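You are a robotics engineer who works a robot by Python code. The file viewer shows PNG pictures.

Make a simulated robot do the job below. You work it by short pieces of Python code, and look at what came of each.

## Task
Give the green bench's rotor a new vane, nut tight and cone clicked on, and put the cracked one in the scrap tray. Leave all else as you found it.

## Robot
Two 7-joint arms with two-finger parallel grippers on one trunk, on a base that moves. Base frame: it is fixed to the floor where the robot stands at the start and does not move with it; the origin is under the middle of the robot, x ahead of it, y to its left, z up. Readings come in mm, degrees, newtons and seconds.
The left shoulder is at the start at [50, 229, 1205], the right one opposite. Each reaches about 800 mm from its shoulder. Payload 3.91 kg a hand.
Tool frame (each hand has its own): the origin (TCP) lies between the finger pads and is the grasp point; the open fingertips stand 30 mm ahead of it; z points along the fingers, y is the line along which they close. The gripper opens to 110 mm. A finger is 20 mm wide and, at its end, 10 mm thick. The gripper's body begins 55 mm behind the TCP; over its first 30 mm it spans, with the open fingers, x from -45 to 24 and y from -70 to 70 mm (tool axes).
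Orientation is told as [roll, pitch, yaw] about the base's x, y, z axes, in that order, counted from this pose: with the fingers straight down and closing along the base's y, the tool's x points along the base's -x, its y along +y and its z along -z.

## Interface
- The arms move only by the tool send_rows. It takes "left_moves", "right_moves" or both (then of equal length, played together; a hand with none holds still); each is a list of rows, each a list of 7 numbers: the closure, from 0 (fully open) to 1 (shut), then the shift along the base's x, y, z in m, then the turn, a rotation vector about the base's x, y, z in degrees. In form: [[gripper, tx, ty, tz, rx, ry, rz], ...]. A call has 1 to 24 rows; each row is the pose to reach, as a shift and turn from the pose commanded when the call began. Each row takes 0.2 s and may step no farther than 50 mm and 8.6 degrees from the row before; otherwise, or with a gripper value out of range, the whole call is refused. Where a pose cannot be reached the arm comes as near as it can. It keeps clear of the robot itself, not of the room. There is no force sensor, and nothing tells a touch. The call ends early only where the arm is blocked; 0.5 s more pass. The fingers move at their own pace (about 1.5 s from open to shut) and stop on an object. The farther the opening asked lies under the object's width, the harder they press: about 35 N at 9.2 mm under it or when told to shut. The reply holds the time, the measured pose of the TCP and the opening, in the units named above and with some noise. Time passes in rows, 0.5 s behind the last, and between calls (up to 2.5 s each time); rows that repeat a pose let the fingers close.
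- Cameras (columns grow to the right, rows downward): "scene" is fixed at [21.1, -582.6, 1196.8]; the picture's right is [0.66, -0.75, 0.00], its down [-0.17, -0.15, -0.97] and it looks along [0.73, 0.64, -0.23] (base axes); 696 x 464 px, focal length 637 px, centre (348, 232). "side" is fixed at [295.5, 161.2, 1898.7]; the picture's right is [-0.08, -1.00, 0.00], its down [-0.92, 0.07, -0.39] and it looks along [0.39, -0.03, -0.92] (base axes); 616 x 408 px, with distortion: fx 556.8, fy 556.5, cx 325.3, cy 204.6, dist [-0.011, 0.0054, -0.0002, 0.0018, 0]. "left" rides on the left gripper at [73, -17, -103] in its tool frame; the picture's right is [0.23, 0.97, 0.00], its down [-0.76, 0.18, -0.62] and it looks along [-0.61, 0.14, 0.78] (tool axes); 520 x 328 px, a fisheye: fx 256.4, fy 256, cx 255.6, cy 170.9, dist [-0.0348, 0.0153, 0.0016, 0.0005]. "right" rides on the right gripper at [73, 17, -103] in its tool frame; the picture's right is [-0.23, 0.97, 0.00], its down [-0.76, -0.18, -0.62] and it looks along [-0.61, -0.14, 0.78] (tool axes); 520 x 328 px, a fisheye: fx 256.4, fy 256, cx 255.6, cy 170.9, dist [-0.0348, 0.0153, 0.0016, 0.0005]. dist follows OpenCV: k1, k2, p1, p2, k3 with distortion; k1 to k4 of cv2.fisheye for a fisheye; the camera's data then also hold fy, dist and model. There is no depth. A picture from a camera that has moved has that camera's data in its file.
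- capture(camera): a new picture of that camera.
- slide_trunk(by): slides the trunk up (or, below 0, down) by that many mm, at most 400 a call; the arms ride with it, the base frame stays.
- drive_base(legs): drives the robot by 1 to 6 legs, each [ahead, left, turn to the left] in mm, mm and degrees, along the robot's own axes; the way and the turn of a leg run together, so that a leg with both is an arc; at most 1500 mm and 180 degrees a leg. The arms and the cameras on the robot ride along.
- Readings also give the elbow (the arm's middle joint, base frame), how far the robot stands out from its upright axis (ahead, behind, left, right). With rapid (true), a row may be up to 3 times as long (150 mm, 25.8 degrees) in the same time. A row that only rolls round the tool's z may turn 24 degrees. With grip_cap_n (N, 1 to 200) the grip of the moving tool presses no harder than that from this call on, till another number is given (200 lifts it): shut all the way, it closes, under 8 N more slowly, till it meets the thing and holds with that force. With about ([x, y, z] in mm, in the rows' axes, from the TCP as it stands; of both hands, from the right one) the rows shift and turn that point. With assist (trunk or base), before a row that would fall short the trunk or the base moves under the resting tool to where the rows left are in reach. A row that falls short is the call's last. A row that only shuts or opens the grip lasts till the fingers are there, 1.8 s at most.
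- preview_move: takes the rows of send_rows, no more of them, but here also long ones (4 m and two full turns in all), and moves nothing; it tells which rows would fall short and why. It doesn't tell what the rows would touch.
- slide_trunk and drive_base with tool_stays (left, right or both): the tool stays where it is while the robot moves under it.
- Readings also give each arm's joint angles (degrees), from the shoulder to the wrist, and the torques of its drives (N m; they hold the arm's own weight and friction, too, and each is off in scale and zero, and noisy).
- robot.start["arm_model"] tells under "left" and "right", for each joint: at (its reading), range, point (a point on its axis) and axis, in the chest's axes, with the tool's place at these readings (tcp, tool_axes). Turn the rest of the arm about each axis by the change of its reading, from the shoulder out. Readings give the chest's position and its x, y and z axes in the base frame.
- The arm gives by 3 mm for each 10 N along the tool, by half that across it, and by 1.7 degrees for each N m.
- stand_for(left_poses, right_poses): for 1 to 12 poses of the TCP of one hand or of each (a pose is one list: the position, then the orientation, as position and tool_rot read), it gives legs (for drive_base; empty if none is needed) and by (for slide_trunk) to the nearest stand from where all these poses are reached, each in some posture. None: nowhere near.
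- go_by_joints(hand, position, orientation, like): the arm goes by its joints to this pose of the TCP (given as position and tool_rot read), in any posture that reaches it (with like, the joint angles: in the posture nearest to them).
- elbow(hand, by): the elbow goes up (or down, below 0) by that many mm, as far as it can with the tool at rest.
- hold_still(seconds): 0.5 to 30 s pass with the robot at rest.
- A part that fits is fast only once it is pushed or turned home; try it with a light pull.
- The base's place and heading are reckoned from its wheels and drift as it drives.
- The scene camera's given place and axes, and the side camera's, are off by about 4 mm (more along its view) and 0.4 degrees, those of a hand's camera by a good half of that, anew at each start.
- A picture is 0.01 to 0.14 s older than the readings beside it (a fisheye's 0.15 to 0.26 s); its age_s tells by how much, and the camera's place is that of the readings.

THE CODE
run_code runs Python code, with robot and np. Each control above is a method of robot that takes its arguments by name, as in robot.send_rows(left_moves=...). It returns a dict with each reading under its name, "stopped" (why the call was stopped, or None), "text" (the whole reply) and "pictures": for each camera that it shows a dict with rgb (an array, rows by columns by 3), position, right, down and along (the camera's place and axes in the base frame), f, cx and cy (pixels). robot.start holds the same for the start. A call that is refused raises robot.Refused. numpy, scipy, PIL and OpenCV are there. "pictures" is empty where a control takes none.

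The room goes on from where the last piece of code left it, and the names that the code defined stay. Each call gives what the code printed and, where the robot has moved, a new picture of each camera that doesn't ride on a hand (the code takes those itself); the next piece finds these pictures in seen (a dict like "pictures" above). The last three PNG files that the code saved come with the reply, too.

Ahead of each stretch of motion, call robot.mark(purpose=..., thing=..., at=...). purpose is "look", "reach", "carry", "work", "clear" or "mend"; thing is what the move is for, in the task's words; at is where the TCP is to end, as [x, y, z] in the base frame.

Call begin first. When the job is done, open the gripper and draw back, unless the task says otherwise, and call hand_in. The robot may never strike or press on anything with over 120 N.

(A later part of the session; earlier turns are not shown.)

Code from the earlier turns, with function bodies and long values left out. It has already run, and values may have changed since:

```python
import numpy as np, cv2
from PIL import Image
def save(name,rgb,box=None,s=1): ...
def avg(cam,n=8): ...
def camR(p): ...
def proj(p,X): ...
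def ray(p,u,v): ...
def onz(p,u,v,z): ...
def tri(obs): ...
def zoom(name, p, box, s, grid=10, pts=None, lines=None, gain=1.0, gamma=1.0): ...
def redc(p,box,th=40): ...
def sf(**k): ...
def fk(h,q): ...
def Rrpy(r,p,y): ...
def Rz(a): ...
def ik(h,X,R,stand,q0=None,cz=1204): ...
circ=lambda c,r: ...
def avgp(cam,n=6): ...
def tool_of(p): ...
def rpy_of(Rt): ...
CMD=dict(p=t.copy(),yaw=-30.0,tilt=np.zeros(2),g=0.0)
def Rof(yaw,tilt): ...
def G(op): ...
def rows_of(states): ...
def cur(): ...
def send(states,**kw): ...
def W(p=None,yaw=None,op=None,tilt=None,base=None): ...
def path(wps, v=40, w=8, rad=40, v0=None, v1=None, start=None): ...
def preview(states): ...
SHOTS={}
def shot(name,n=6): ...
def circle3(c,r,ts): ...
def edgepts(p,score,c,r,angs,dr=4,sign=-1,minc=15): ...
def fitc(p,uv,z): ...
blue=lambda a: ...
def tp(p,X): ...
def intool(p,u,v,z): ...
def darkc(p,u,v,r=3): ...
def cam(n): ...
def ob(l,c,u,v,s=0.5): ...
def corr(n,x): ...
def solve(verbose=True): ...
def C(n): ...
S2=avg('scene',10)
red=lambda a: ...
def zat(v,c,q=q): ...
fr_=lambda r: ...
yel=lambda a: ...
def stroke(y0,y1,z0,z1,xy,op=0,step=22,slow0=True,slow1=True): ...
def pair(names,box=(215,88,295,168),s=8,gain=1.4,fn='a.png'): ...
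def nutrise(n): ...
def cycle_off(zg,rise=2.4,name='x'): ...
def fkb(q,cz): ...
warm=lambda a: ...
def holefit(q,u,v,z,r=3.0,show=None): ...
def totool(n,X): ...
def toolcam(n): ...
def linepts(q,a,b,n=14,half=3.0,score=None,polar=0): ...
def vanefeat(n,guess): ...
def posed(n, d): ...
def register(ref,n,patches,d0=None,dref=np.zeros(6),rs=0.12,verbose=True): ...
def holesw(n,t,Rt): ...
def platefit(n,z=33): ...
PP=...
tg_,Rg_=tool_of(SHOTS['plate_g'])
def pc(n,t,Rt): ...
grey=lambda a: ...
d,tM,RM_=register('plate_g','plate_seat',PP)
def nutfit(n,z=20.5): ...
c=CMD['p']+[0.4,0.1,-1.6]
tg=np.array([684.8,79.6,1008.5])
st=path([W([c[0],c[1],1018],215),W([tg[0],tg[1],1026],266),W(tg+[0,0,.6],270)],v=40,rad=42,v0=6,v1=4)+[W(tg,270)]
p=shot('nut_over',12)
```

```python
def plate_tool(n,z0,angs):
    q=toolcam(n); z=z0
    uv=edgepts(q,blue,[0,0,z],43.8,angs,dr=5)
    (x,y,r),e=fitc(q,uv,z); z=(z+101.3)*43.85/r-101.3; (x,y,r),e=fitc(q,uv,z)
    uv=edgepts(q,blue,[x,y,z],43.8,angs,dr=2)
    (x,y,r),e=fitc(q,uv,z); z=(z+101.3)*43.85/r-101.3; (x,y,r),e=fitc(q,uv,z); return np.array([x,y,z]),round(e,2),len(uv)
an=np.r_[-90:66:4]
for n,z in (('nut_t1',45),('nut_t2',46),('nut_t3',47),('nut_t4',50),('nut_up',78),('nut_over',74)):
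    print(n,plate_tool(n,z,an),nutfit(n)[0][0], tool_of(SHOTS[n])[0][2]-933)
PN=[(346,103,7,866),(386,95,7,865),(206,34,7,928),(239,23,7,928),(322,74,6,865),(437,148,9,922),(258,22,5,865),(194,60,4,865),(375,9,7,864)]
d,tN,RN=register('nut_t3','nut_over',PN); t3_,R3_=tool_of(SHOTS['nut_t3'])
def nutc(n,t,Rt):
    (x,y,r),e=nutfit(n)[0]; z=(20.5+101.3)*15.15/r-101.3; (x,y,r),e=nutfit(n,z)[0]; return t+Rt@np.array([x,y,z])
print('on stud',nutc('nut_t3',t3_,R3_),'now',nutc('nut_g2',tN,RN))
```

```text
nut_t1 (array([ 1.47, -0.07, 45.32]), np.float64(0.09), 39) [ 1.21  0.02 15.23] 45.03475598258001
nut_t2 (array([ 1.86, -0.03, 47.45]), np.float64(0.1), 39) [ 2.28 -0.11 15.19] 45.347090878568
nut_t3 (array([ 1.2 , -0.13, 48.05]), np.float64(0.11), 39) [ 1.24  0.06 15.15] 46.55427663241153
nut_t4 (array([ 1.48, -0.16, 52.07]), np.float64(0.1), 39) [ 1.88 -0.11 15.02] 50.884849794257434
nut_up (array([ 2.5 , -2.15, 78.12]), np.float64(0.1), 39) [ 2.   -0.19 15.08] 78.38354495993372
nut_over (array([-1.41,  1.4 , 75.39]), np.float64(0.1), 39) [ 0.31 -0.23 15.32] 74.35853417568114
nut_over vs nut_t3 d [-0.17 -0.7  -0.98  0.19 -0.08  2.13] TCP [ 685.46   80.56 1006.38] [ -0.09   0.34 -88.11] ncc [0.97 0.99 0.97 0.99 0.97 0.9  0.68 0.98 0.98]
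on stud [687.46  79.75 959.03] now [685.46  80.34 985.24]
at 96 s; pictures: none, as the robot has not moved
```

```python
c=CMD['p']+[1.6,-1.0,0]
send([W(c+[-0.3,0.2,-1]),W(c+[0,0,-3]),W(c+[0,0,-6]),W(c+[0,0,-10]),W(c+[0,0,-14]),W(c+[0,0,-17]),W(c+[0,0,-18])])
p=shot('nut_in',10); print(plate_tool('nut_in',57,an),nutfit('nut_in')); 
pair(['nut_t4','nut_in'])
zoom('b.png',avg('scene',8),(280,215,335,280),12,grid=5,gain=1.2)
```

```text
t 97.2 cmd [686.4  78.6 990.5] 270.0 read [687.3, 78.7, 987.6] [-0.1, -0.1, -90.3] open 28.3 
  q [72.7, 83.2, -78.0, 122.0, -94.3, 86.8, 158.5] tq [5.38, 1.63, 6.98, 0.27, -0.14, -0.07, 0.09] chest z 1210.8
cam-TCP [687.97  80.44 988.38] [ -0.13   0.14 -90.26] minus cmd [ 1.57  1.84 -2.12]
(array([ 0.59, -0.34, 56.98]), np.float64(0.09), 39) ((array([ 0.21, -0.07, 15.15]), np.float64(0.5058393893875328)), 37)
at 97 s; pictures: scene, side, a.png, b.png
```

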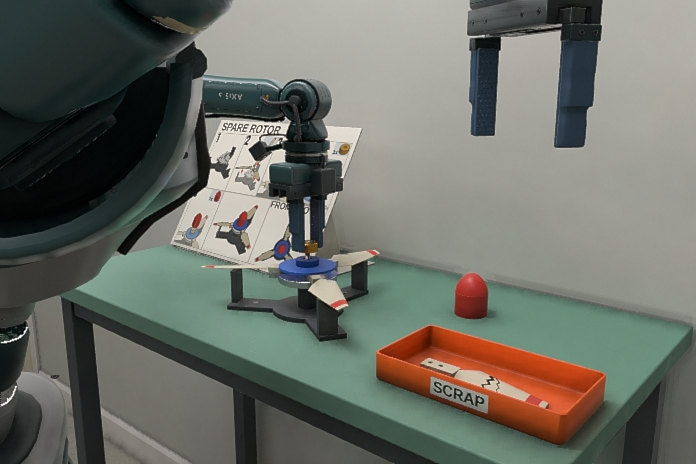

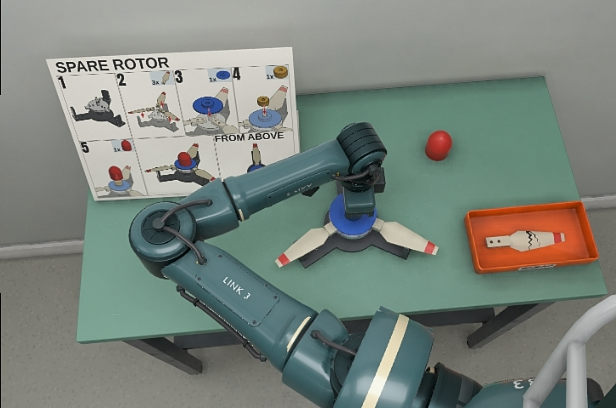

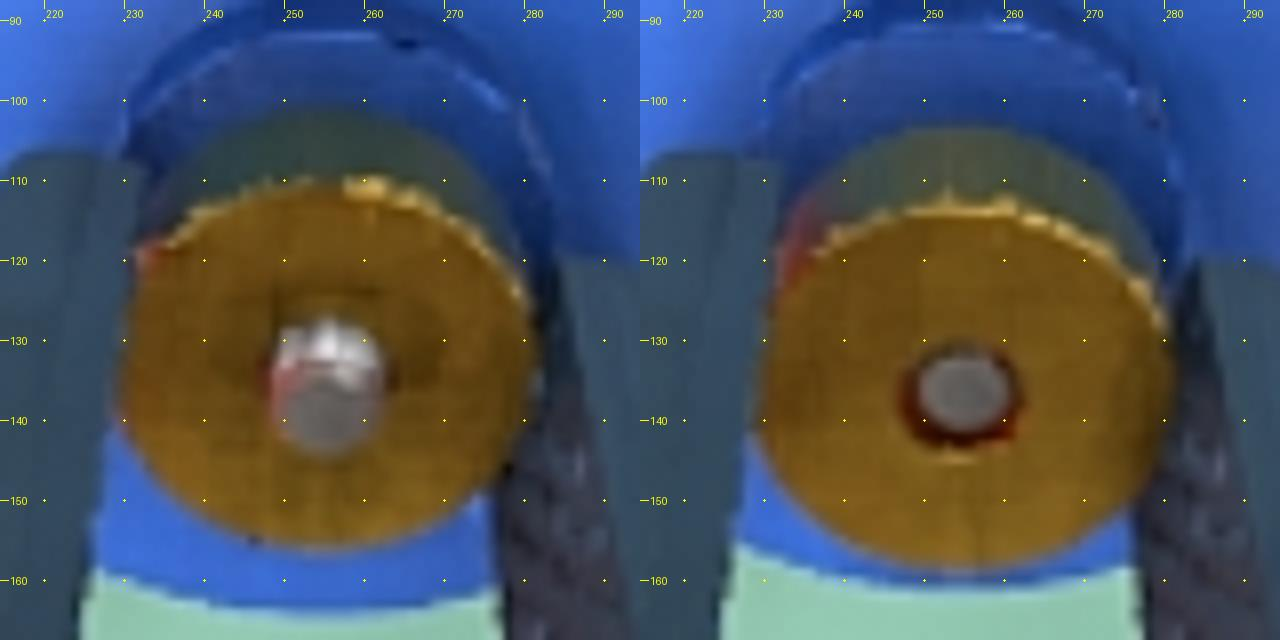

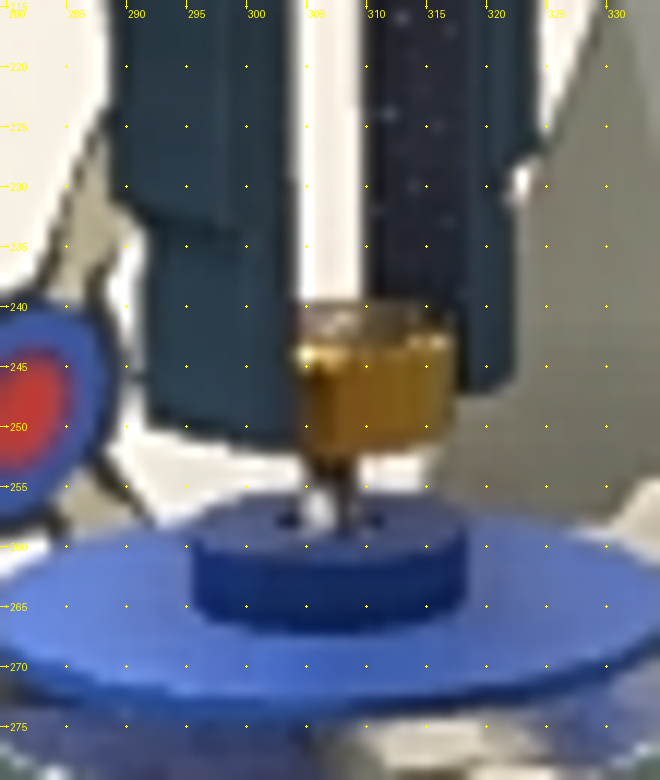

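```python
robot.mark(purpose='work',thing='nut',at=[687,79.6,977.5])
NXY=CMD['p'][:2]+[-0.2,0.1]
send([W([*NXY,z]) for z in (987,983.5,981.5,980.8)])
p=shot('nut_s0',8); z0=nutrise('nut_s0')
st=stroke(270,-50,980.8,979.6,NXY,step=22)
send(st)
p=shot('nut_s1',8); z1=nutrise('nut_s1')
pair(['nut_s0','nut_s1'])
zoom('b.png',avg('scene',8),(280,225,335,280),14,grid=5,gain=1.3)
```

```text
t 98.3 cmd [686.2  78.7 980.8] 270.0 read [687.3, 80.2, 980.2] [-0.1, 0.0, -90.3] open 28.3 
  q [71.8, 83.1, -78.4, 121.8, -95.2, 85.7, 158.5] tq [3.57, 2.16, 5.25, 0.31, -0.37, -0.33, 0.07] chest z 1210.9
cam-TCP [687.19  80.71 982.05] [ -0.08   0.18 -90.24] minus cmd [0.99 2.01 1.25]
nut_s0 nut edge 158.8 plate edge 168.34 nut top z 960.52
t 102.5 cmd [686.2  78.7 979.6] -50.0 read [687.7, 78.6, 980.3] [0.0, 0.0, -50.5] open 28.3 
  q [71.4, 83.2, -78.3, 121.8, -95.3, 85.4, -161.8] tq [3.74, 2.33, 5.72, 0.03, -0.12, -0.22, 0.02] chest z 1211.2
cam-TCP [686.27  79.73 980.44] [ -0.09   0.11 -50.5 ] minus cmd [0.07 1.03 0.84]
nut_s1 nut edge 158.92 plate edge 169.01 nut top z 959.81
at 102 s; pictures: scene, side, a.png, b.png
```

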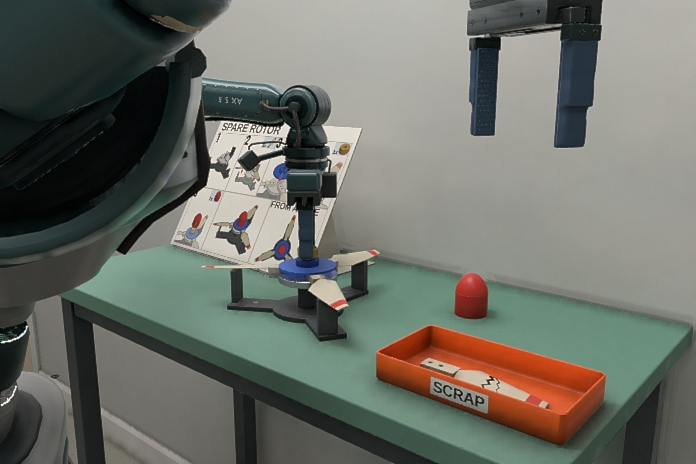

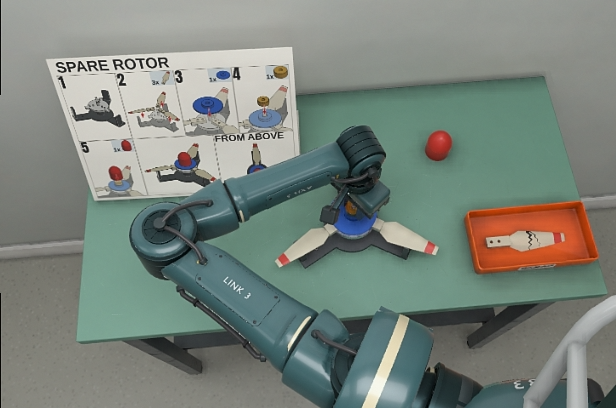

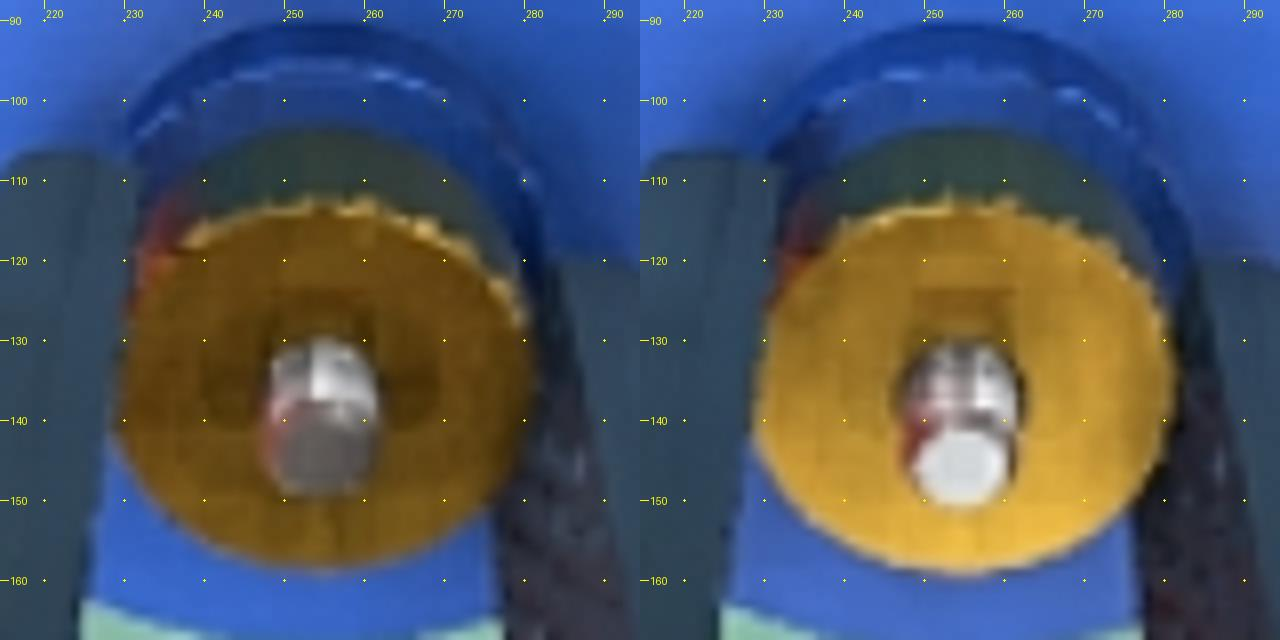

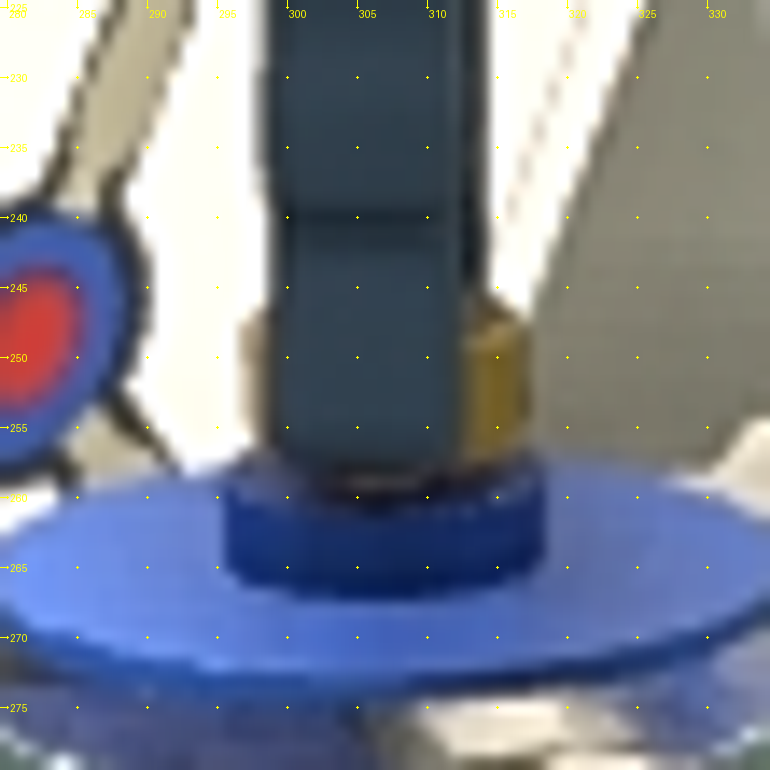

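```python
def studgap(n):
    a=SHOTS[n]['rgb'].astype(float); y=(a[:,253:257,0]-a[:,253:257,2]).mean(1)
    k=150+np.argmin(np.diff(y[150:170])); seg=y[k-3:k+5]; f=(seg-seg[-1])/(seg[0]-seg[-1]); ne=k-3+f.sum()-0.5
    k=140+np.argmax(np.diff(y[140:int(ne)-2])); seg=y[k-2:k+3]; f=(seg-seg[-1])/(seg[0]-seg[-1]); se=k-2+f.sum()-0.5
    return round(ne-se,2)
print({n:studgap(n) for n in('nut_g0','nut_t1','nut_t2','nut_t3','nut_s0','nut_s1')})
NXY=NXY+[-0.3,-0.3]
def rewind(zg):
    c=CMD['p'].copy(); y0=CMD['yaw']
    st=[W(c+[0,0,1.0],op=40)]+stroke(y0,270,c[2]+1,zg,NXY,op=40,step=23.5,slow0=False,slow1=False)
    st+=[W(op=0,base=st[-1])]; send(st)
for k,zg in ((2,981.0),(3,979.9)):
    rewind(zg)
    o=send(stroke(270,-50,zg,zg-1.6,NXY,step=23,slow0=False))
    shot(f'nut_s{k}',8); nutrise(f'nut_s{k}'); print('gap',studgap(f'nut_s{k}'))
    if abs(o['left_joint torques'][6])>0.3: break
pair(['nut_g0',f'nut_s{k}'])
zoom('b.png',avg('scene',8),(280,225,335,280),14,grid=5,gain=1.3)
```

```text
{'nut_g0': np.float64(5.2), 'nut_t1': np.float64(6.08), 'nut_t2': np.float64(7.73), 'nut_t3': np.float64(8.32), 'nut_s0': np.float64(9.59), 'nut_s1': np.float64(8.68)}
t 106.5 cmd [685.9  78.4 981. ] 270.0 read [689.2, 78.8, 980.6] [0.1, 0.1, -89.9] open 29.0 
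  q [67.2, 83.0, -74.0, 122.0, -96.0, 85.8, 159.0] tq [5.65, 2.77, 7.23, 0.67, -0.13, -0.2, 0.03] chest z 1212.0
t 110.1 cmd [685.9  78.4 979.4] -50.0 read [688.3, 78.8, 979.6] [0.2, -0.2, -50.0] open 29.1 
  q [62.4, 82.8, -69.5, 121.9, -96.7, 85.9, -161.2] tq [4.14, 3.19, 6.28, 0.21, -0.05, -0.16, 0.04] chest z 1213.2
cam-TCP [688.21  79.85 979.87] [  0.25  -0.07 -50.03] minus cmd [2.31 1.45 0.47]
nut_s2 nut edge 157.64 plate edge 168.76 nut top z 958.59
gap 7.44
t 114.1 cmd [685.9  78.4 979.9] 270.0 read [688.1, 77.9, 980.5] [0.2, -0.1, -89.9] open 29.1 
  q [62.2, 82.7, -69.0, 122.0, -96.6, 86.1, 159.2] tq [5.46, 3.15, 6.55, 0.79, 0.03, 0.24, 0.03] chest z 1212.2
t 117.7 cmd [685.9  78.4 978.3] -50.0 read [688.4, 78.0, 979.3] [0.2, -0.4, -50.2] open 29.0 
  q [65.7, 83.0, -73.0, 121.9, -96.5, 85.2, -161.3] tq [3.05, 2.4, 4.94, 1.01, 0.38, 0.17, 0.01] chest z 1211.9
cam-TCP [688.33  78.33 977.56] [  0.17  -0.32 -50.22] minus cmd [ 2.43 -0.07 -0.74]
nut_s3 nut edge 156.56 plate edge 168.78 nut top z 957.46
gap 6.42
at 118 s; pictures: scene, side, a.png, b.png
```

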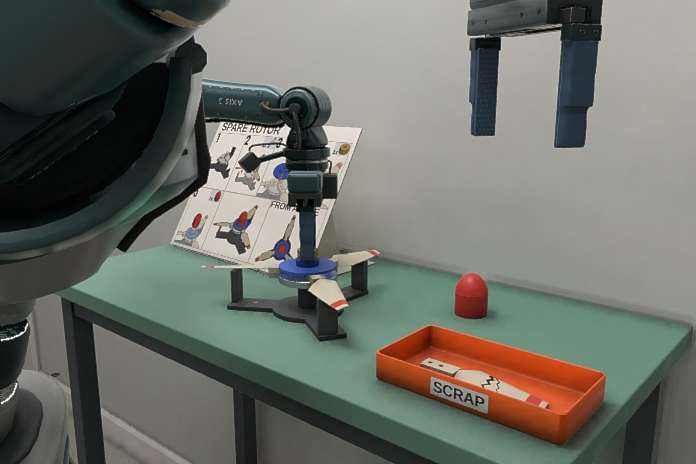

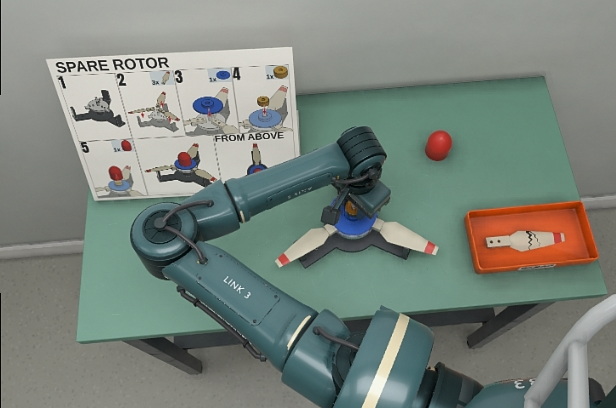

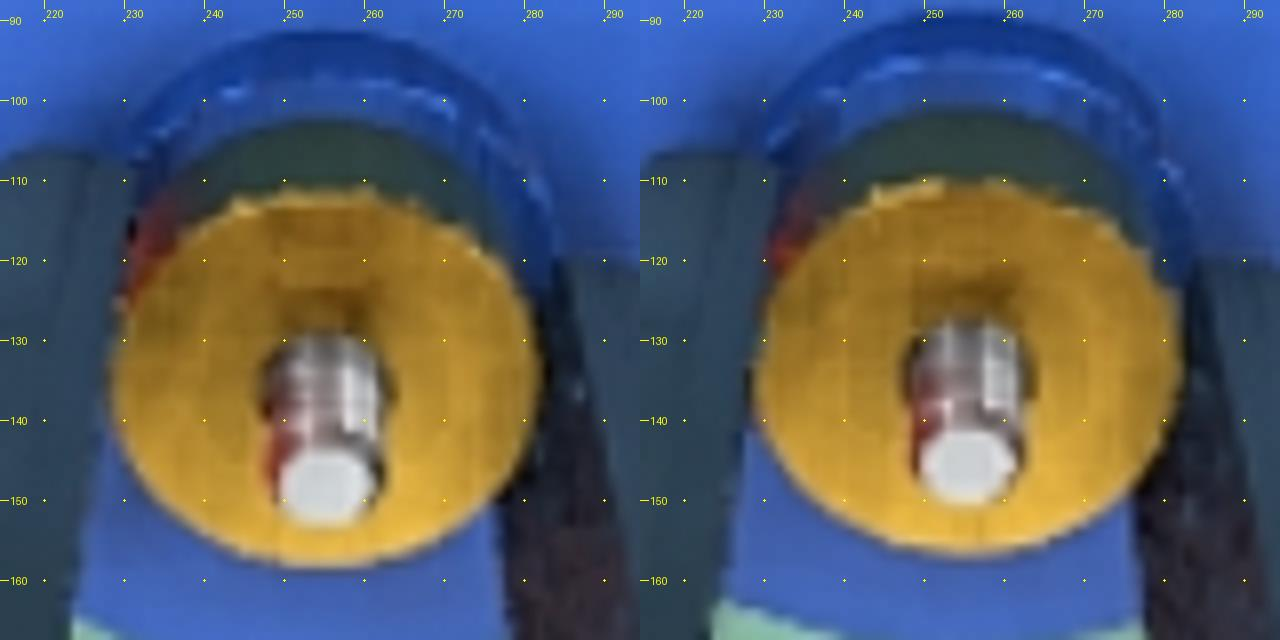

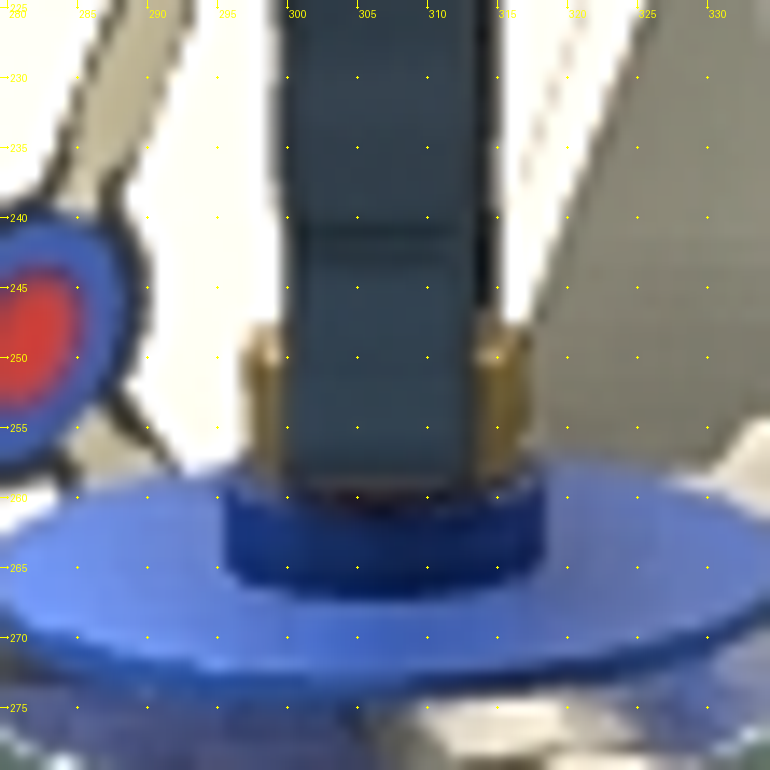

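```python
NXY=NXY+[-0.7,0.2]
c=CMD['p'].copy(); zg=978.4
st=[W(c+[0,0,1.0],op=40)]+stroke(-50,276,c[2]+1,zg,NXY,op=40,step=23.5,slow0=False,slow1=False)
st+=[W(op=0,base=st[-1])]; send(st)
o=send(stroke(276,5,zg,zg-1.1,NXY,step=23,slow0=False))
shot('nut_s4',8); nutrise('nut_s4'); print('gap',studgap('nut_s4'))
pair(['nut_g0','nut_s4'])
```

```text
t 121.7 cmd [685.2  78.6 978.4] 276.0 read [688.3, 77.9, 977.2] [0.1, -0.2, -83.9] open 28.6 
  q [63.3, 82.7, -70.8, 121.9, -96.8, 85.4, 165.2] tq [5.16, 3.18, 6.66, 0.58, 0.38, 0.24, -0.04] chest z 1214.1
t 124.9 cmd [685.2  78.6 977.3] 5.0 read [688.6, 78.8, 978.0] [0.2, -0.5, 5.2] open 28.3 
  q [62.3, 82.7, -69.8, 122.0, -97.4, 85.6, -105.7] tq [3.42, 1.93, 5.69, 2.47, 1.37, 0.12, 0.02] chest z 1214.0
cam-TCP [688.19  78.89 976.52] [ 0.17 -0.45  5.15] minus cmd [ 2.99  0.29 -0.78]
nut_s4 nut edge 157.14 plate edge 169.34 nut top z 957.28
gap 5.8
at 125 s; pictures: scene, side, a.png
```

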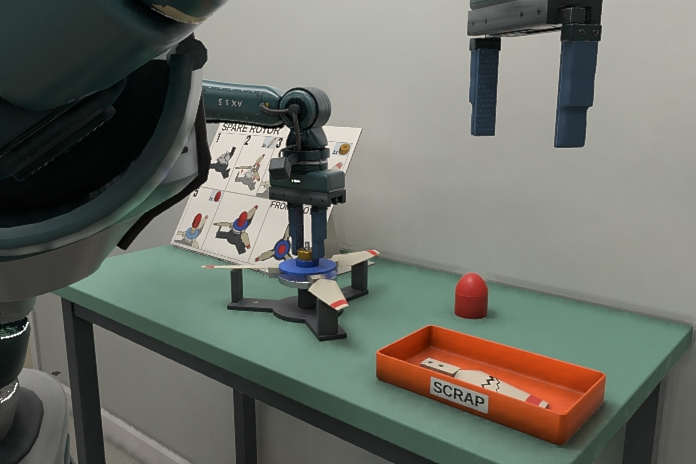

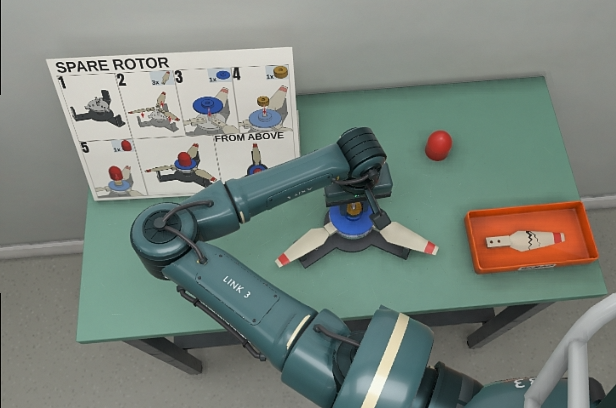

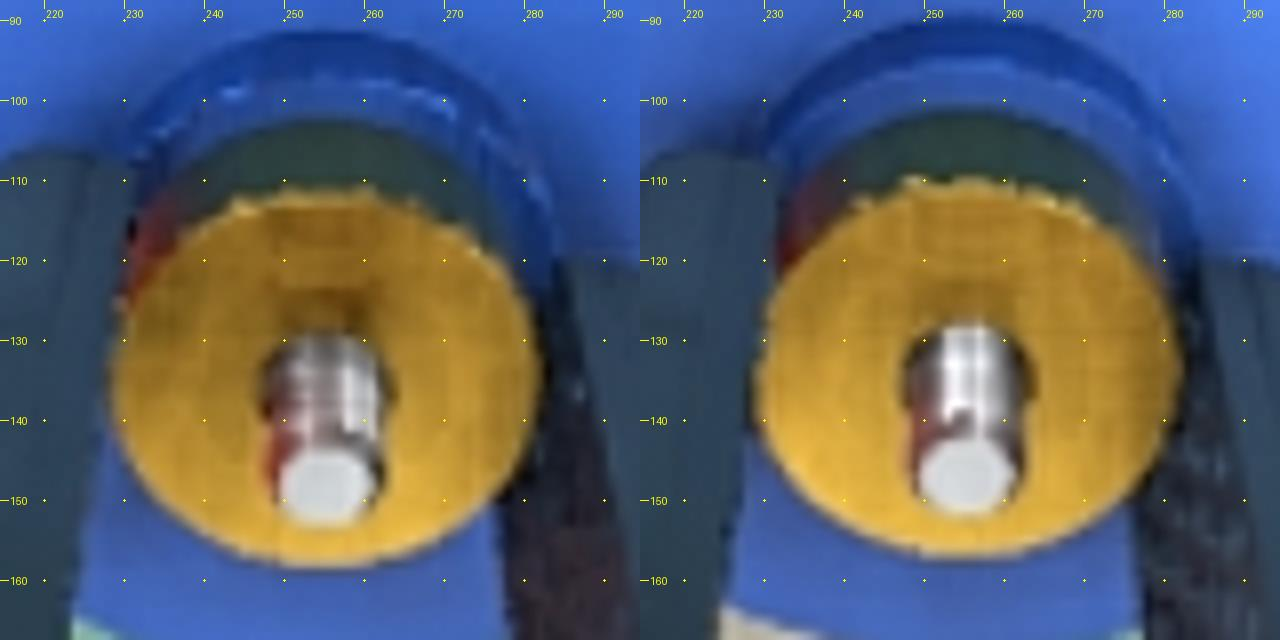

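```python
c=CMD['p'].copy()
for ys in ((-3,-12,-20,-25),(-32,-41,-50,-55)):
    c=c+[0.3,0,-0.1]
    o=send([W(c,y) for y in ys])
    n=f'nut_s5_{-ys[-1]}'; shot(n,8); print('gap',studgap(n)); nutrise(n)
    if abs(o['left_joint torques'][6]-0.06)>0.45: break
pair(['nut_g0','nut_s4',n],s=6)
zoom('b.png',avg('scene',8),(280,225,335,280),14,grid=5,gain=1.3)
```

```text
t 126.0 cmd [685.5  78.6 977.2] -25.0 read [688.6, 78.4, 977.9] [0.1, -0.2, -24.9] open 28.3 
  q [61.6, 82.6, -69.1, 121.7, -97.0, 85.6, -135.9] tq [4.33, 2.04, 5.5, 1.73, 1.04, 0.25, -0.1] chest z 1214.0
cam-TCP [687.14  78.56 978.1 ] [  0.15  -0.05 -24.78] minus cmd [ 1.64 -0.04  0.9 ]
gap 5.06
nut_s5_25 nut edge 157.38 plate edge 169.28 nut top z 957.89
t 127.1 cmd [685.8  78.6 977.1] -55.0 read [688.3, 79.6, 976.9] [0.0, 0.2, -54.4] open 28.3 
  q [60.9, 82.4, -68.4, 121.6, -97.0, 85.8, -165.6] tq [4.47, 3.27, 6.26, 1.11, -0.2, -0.21, -0.33] chest z 1214.0
cam-TCP [687.34  79.41 976.34] [  0.02   0.21 -54.35] minus cmd [ 1.54  0.81 -0.76]
gap 5.28
nut_s5_55 nut edge 157.53 plate edge 170.29 nut top z 957.24
at 127 s; pictures: scene, side, a.png, b.png
```

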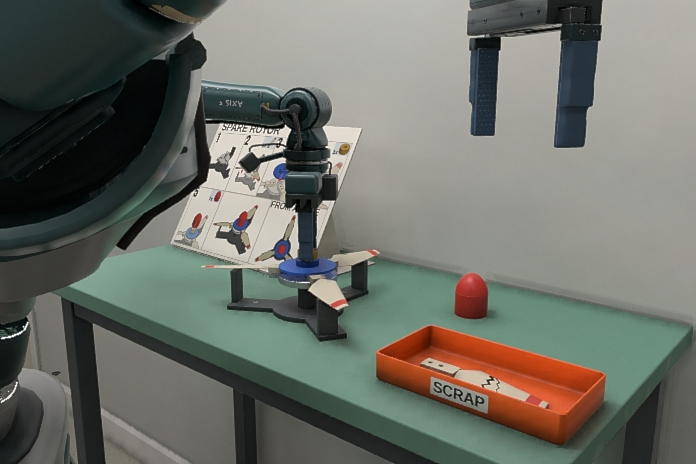

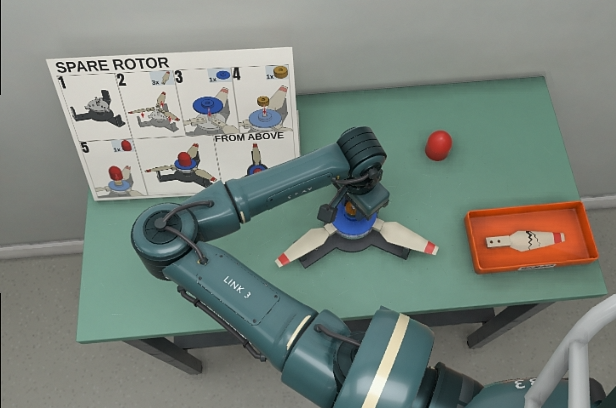

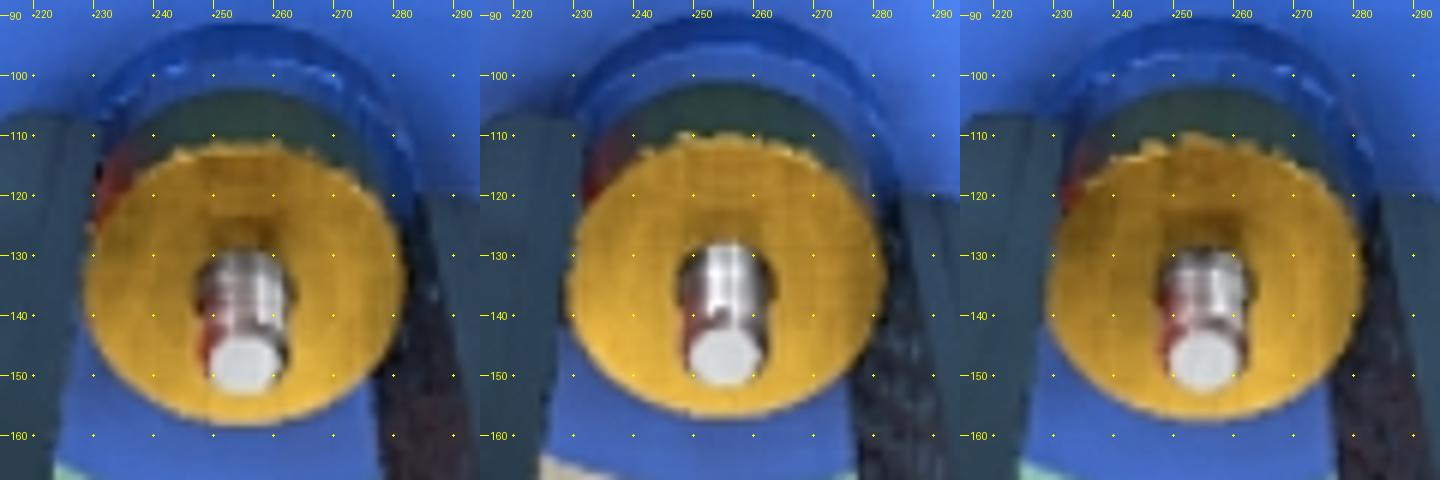

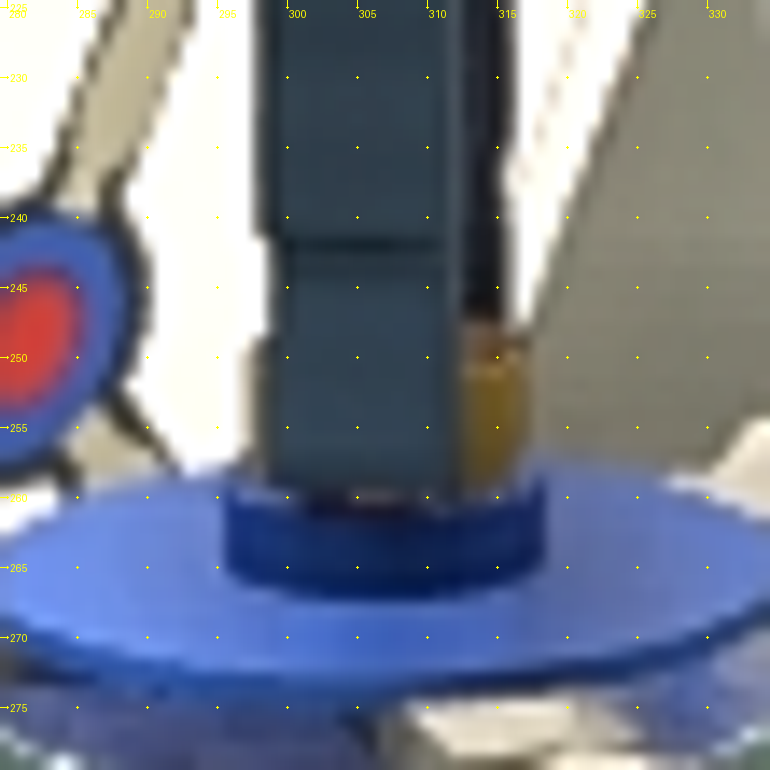

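```python
c=CMD['p'].copy(); c[2]=977.6; c[:2]=NXY+[0.2,0.2]
st=[W(CMD['p'],-54,op=40)]+[W(c,y,op=40) for y in (-40,-17,6,28,40)]; st+=[W(op=0,base=st[-1])]
send(st)
shot('nut_r5',8)
TQ=[]
for ys in ((36,28,20),(12,4,0),(-8,-16,-20),(-28,-36,-40)):
    o=send([W(c,y) for y in ys]); tq=o['left_joint torques'][6]; TQ.append(tq)
    n=f'nut_s6_{ys[-1]}'; shot(n,8); print('gap',studgap(n),'lag',o['left_tool_rot'][2]-ys[-1])
    if tq<-0.7 or (len(TQ)>1 and tq>TQ[-2]-0.06): break
pair(['nut_g0','nut_r5',n],s=6)
```

```text
t 129.2 cmd [685.4  78.8 977.6] 40.0 read [687.9, 79.5, 975.8] [0.2, 0.1, 40.1] open 28.6 
  q [57.4, 82.2, -64.8, 121.4, -97.1, 86.3, -71.3] tq [5.47, 4.03, 7.68, 0.87, -0.2, -0.64, 0.02] chest z 1214.0
cam-TCP [687.64  78.75 975.76] [ 0.28  0.18 40.09] minus cmd [ 2.24 -0.05 -1.84]
t 130.3 cmd [685.4  78.8 977.6] 20.0 read [687.4, 79.3, 975.7] [-0.1, 0.1, 20.7] open 28.2 
  q [57.0, 82.4, -64.4, 121.7, -97.2, 86.0, -90.7] tq [5.33, 3.01, 6.66, 1.51, 0.19, -0.1, -0.46] chest z 1214.0
cam-TCP [687.08  79.83 975.63] [-0.05  0.12 20.64] minus cmd [ 1.68  1.03 -1.97]
gap 5.37 lag 0.6999999999999993
t 131.4 cmd [685.4  78.8 977.6] 0.0 read [685.6, 78.5, 974.5] [0.1, 0.1, 0.4] open 28.8 
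  q [56.6, 82.4, -64.1, 121.9, -97.3, 86.2, -110.6] tq [5.43, 3.19, 7.26, 0.03, -0.11, -0.39, -0.3] chest z 1214.0
cam-TCP [685.54  79.57 975.89] [0.03 0.17 0.61] minus cmd [ 0.14  0.77 -1.71]
gap 4.87 lag 0.4
at 131 s; pictures: scene, side, a.png
```

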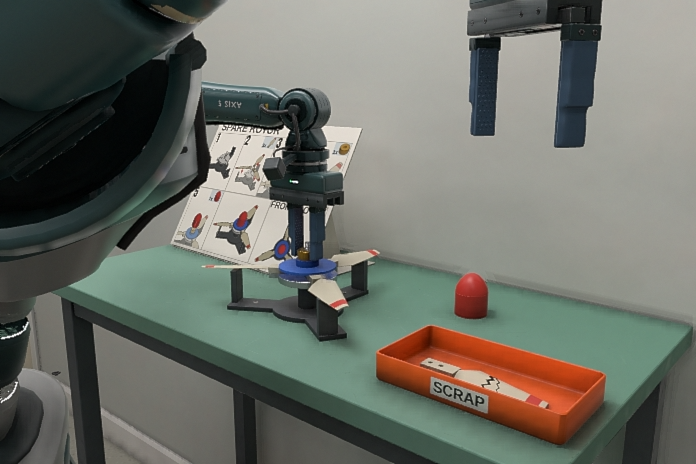

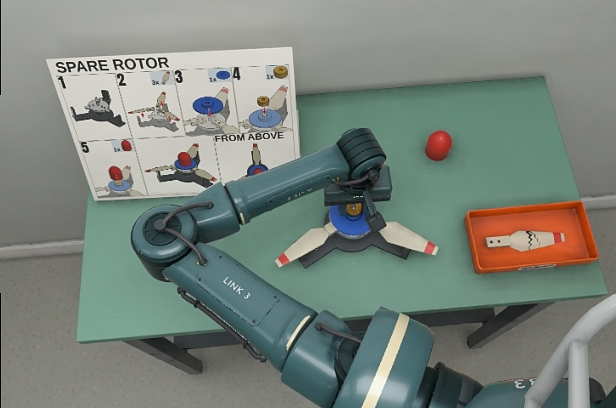

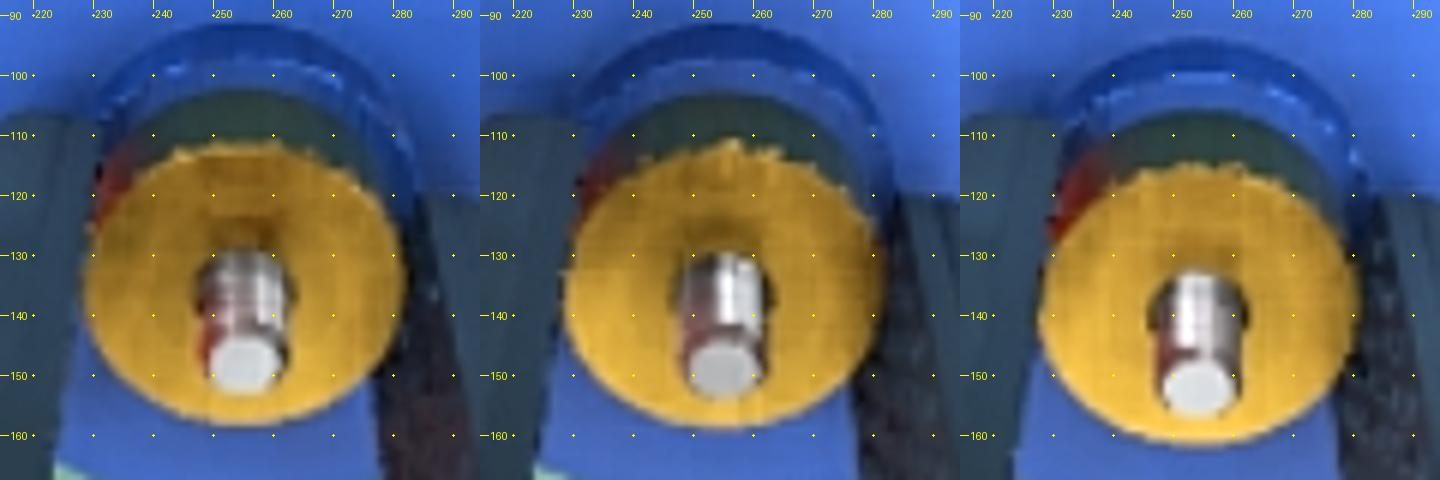

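```python
robot.mark(purpose='clear',thing='nut',at=[687,79.6,1015])
send([W(op=48)])
p=shot('nut_done',10); print('gap',studgap('nut_done')); 
pair(['nut0','nut_done'],fn='b.png')
robot.mark(purpose='reach',thing='cone',at=[842,-116,900.5])
c=CMD['p'].copy(); tg=np.array([840.2,-115.2,901.5])
st=path([W([c[0],c[1],1034],0,56),W([tg[0],tg[1],1005],0,68),W(tg+[0,0,1],0,68)],v=42,rad=38,v0=8,v1=5)+[W(tg,0,68)]
print(len(st)); send(st)
p=shot('cone_pre',10)
pair(['cone_down','cone_pre'],box=(180,70,330,210),s=5,gain=1.2)
S5=avg('scene',12)
ims=[]
for S in (S2,S5):
    zoom('t_.jpg',S,(270,232,345,292),9,grid=5,gain=1.1); ims.append(Image.open('t_.jpg').copy())
im=Image.new('RGB',(ims[0].width*2,ims[0].height)); im.paste(ims[0],(0,0)); im.paste(ims[1],(ims[0].width,0)); im.save('c.png')
```

```text
t 131.9 cmd [685.4  78.8 977.6] 0.0 read [686.5, 78.8, 975.8] [0.0, 0.1, 0.1] open 48.2 
  q [56.7, 82.2, -64.0, 121.7, -97.3, 86.3, -111.1] tq [6.18, 3.91, 6.91, 0.09, -0.15, 0.02, 0.03] chest z 1214.0
cam-TCP [685.46  78.06 975.04] [0.   0.21 0.01] minus cmd [ 0.06 -0.74 -2.56]
gap 4.98
13
t 134.7 cmd [ 840.2 -115.2  901.5] 0.0 read [842.2, -116.7, 898.7] [0.2, 0.0, -0.1] open 67.3 
  q [68.0, 32.8, -72.0, 60.2, -108.8, 85.9, -124.6] tq [13.99, 1.77, 6.45, 1.57, -0.14, -0.08, 0.09] chest z 1215.2
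cam-TCP [ 840.46 -116.3   897.88] [0.14 0.21 0.  ] minus cmd [ 0.26 -1.1  -3.62]
at 135 s; pictures: scene, side, b.png, a.png, c.png
```

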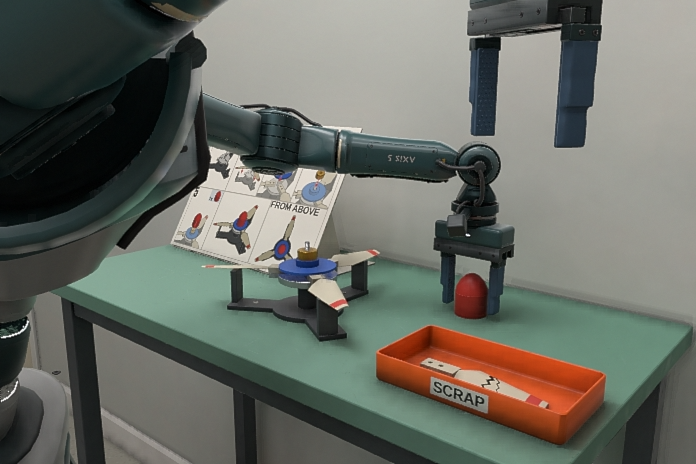

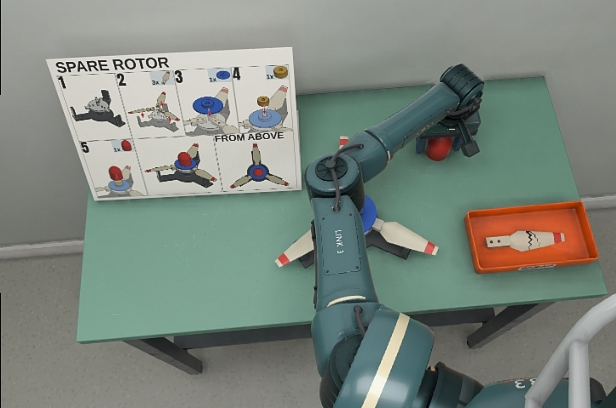

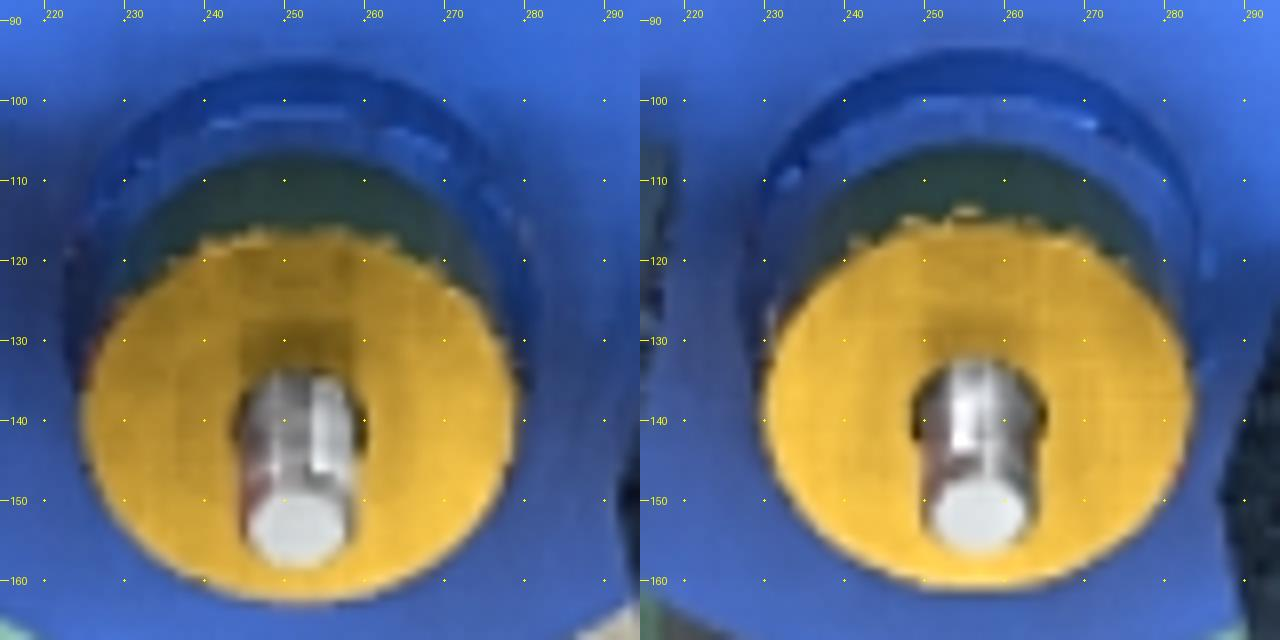

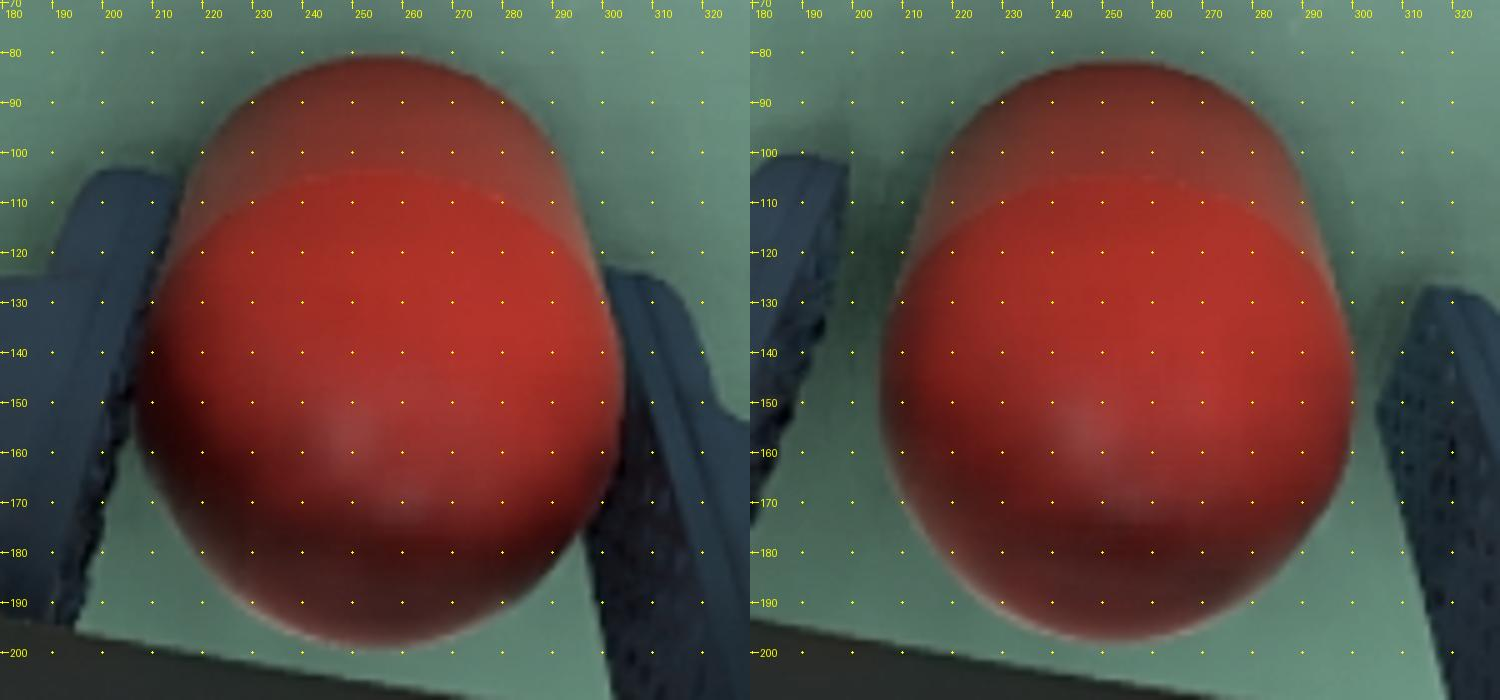

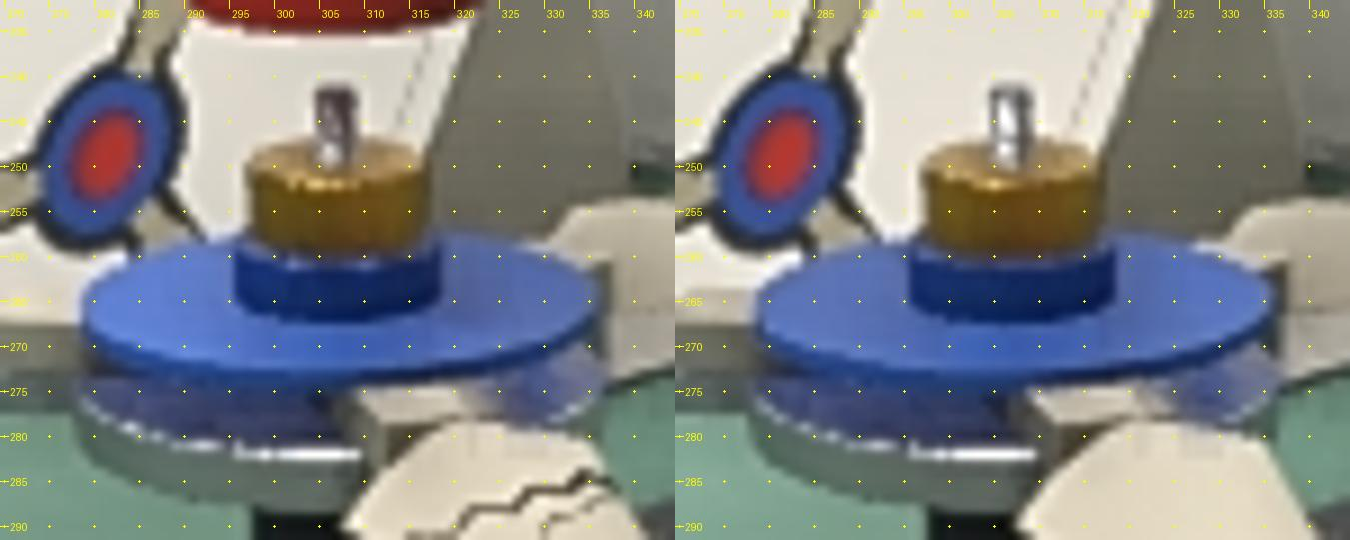

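```python
c=CMD['p']+[1.4,-0.8,1.2]
send([W(c,op=58),W(c,op=0)])
p=shot('cone_g2',8)
robot.mark(purpose='carry',thing='cone',at=[687,79.6,975])
tg=np.array([685.6,79.2,1016.0])
st=path([W([c[0],c[1],1025]),W([tg[0],tg[1],1036]),W(tg+[0,0,.6])],v=42,rad=42,v0=6,v1=4)+[W(tg)]
print(len(st)); send(st)
p=shot('cone_over',12); save('l.png',p['rgb'],None,2.5)
pair(['cone_grip','cone_up','cone_over'],box=(190,40,320,215),s=4,gain=1.2)
zoom('b.png',avg('scene',10),(275,185,340,290),10,grid=5,gain=1.2)
```

```text
t 135.8 cmd [ 841.6 -116.   902.7] 0.0 read [843.2, -117.3, 901.0] [0.2, 0.0, -0.1] open 49.0 
  q [68.2, 32.5, -72.0, 59.6, -108.8, 85.9, -125.0] tq [13.89, 1.44, 6.6, 1.68, -0.13, -0.02, 0.09] chest z 1215.2
cam-TCP [ 843.62 -116.95  899.28] [0.14 0.04 0.13] minus cmd [ 2.02 -0.95 -3.42]
13
t 138.6 cmd [ 685.6   79.2 1016. ] 0.0 read [687.6, 79.6, 1014.4] [0.2, 0.1, 0.0] open 49.0 
  q [63.6, 82.9, -64.0, 122.4, -92.8, 91.7, -111.1] tq [5.24, 3.29, 6.79, 0.46, -0.21, -0.1, 0.11] chest z 1215.2
cam-TCP [ 687.6    79.34 1015.09] [0.19 0.06 0.12] minus cmd [ 2.    0.14 -0.91]
at 139 s; pictures: scene, side, l.png, a.png, b.png
```

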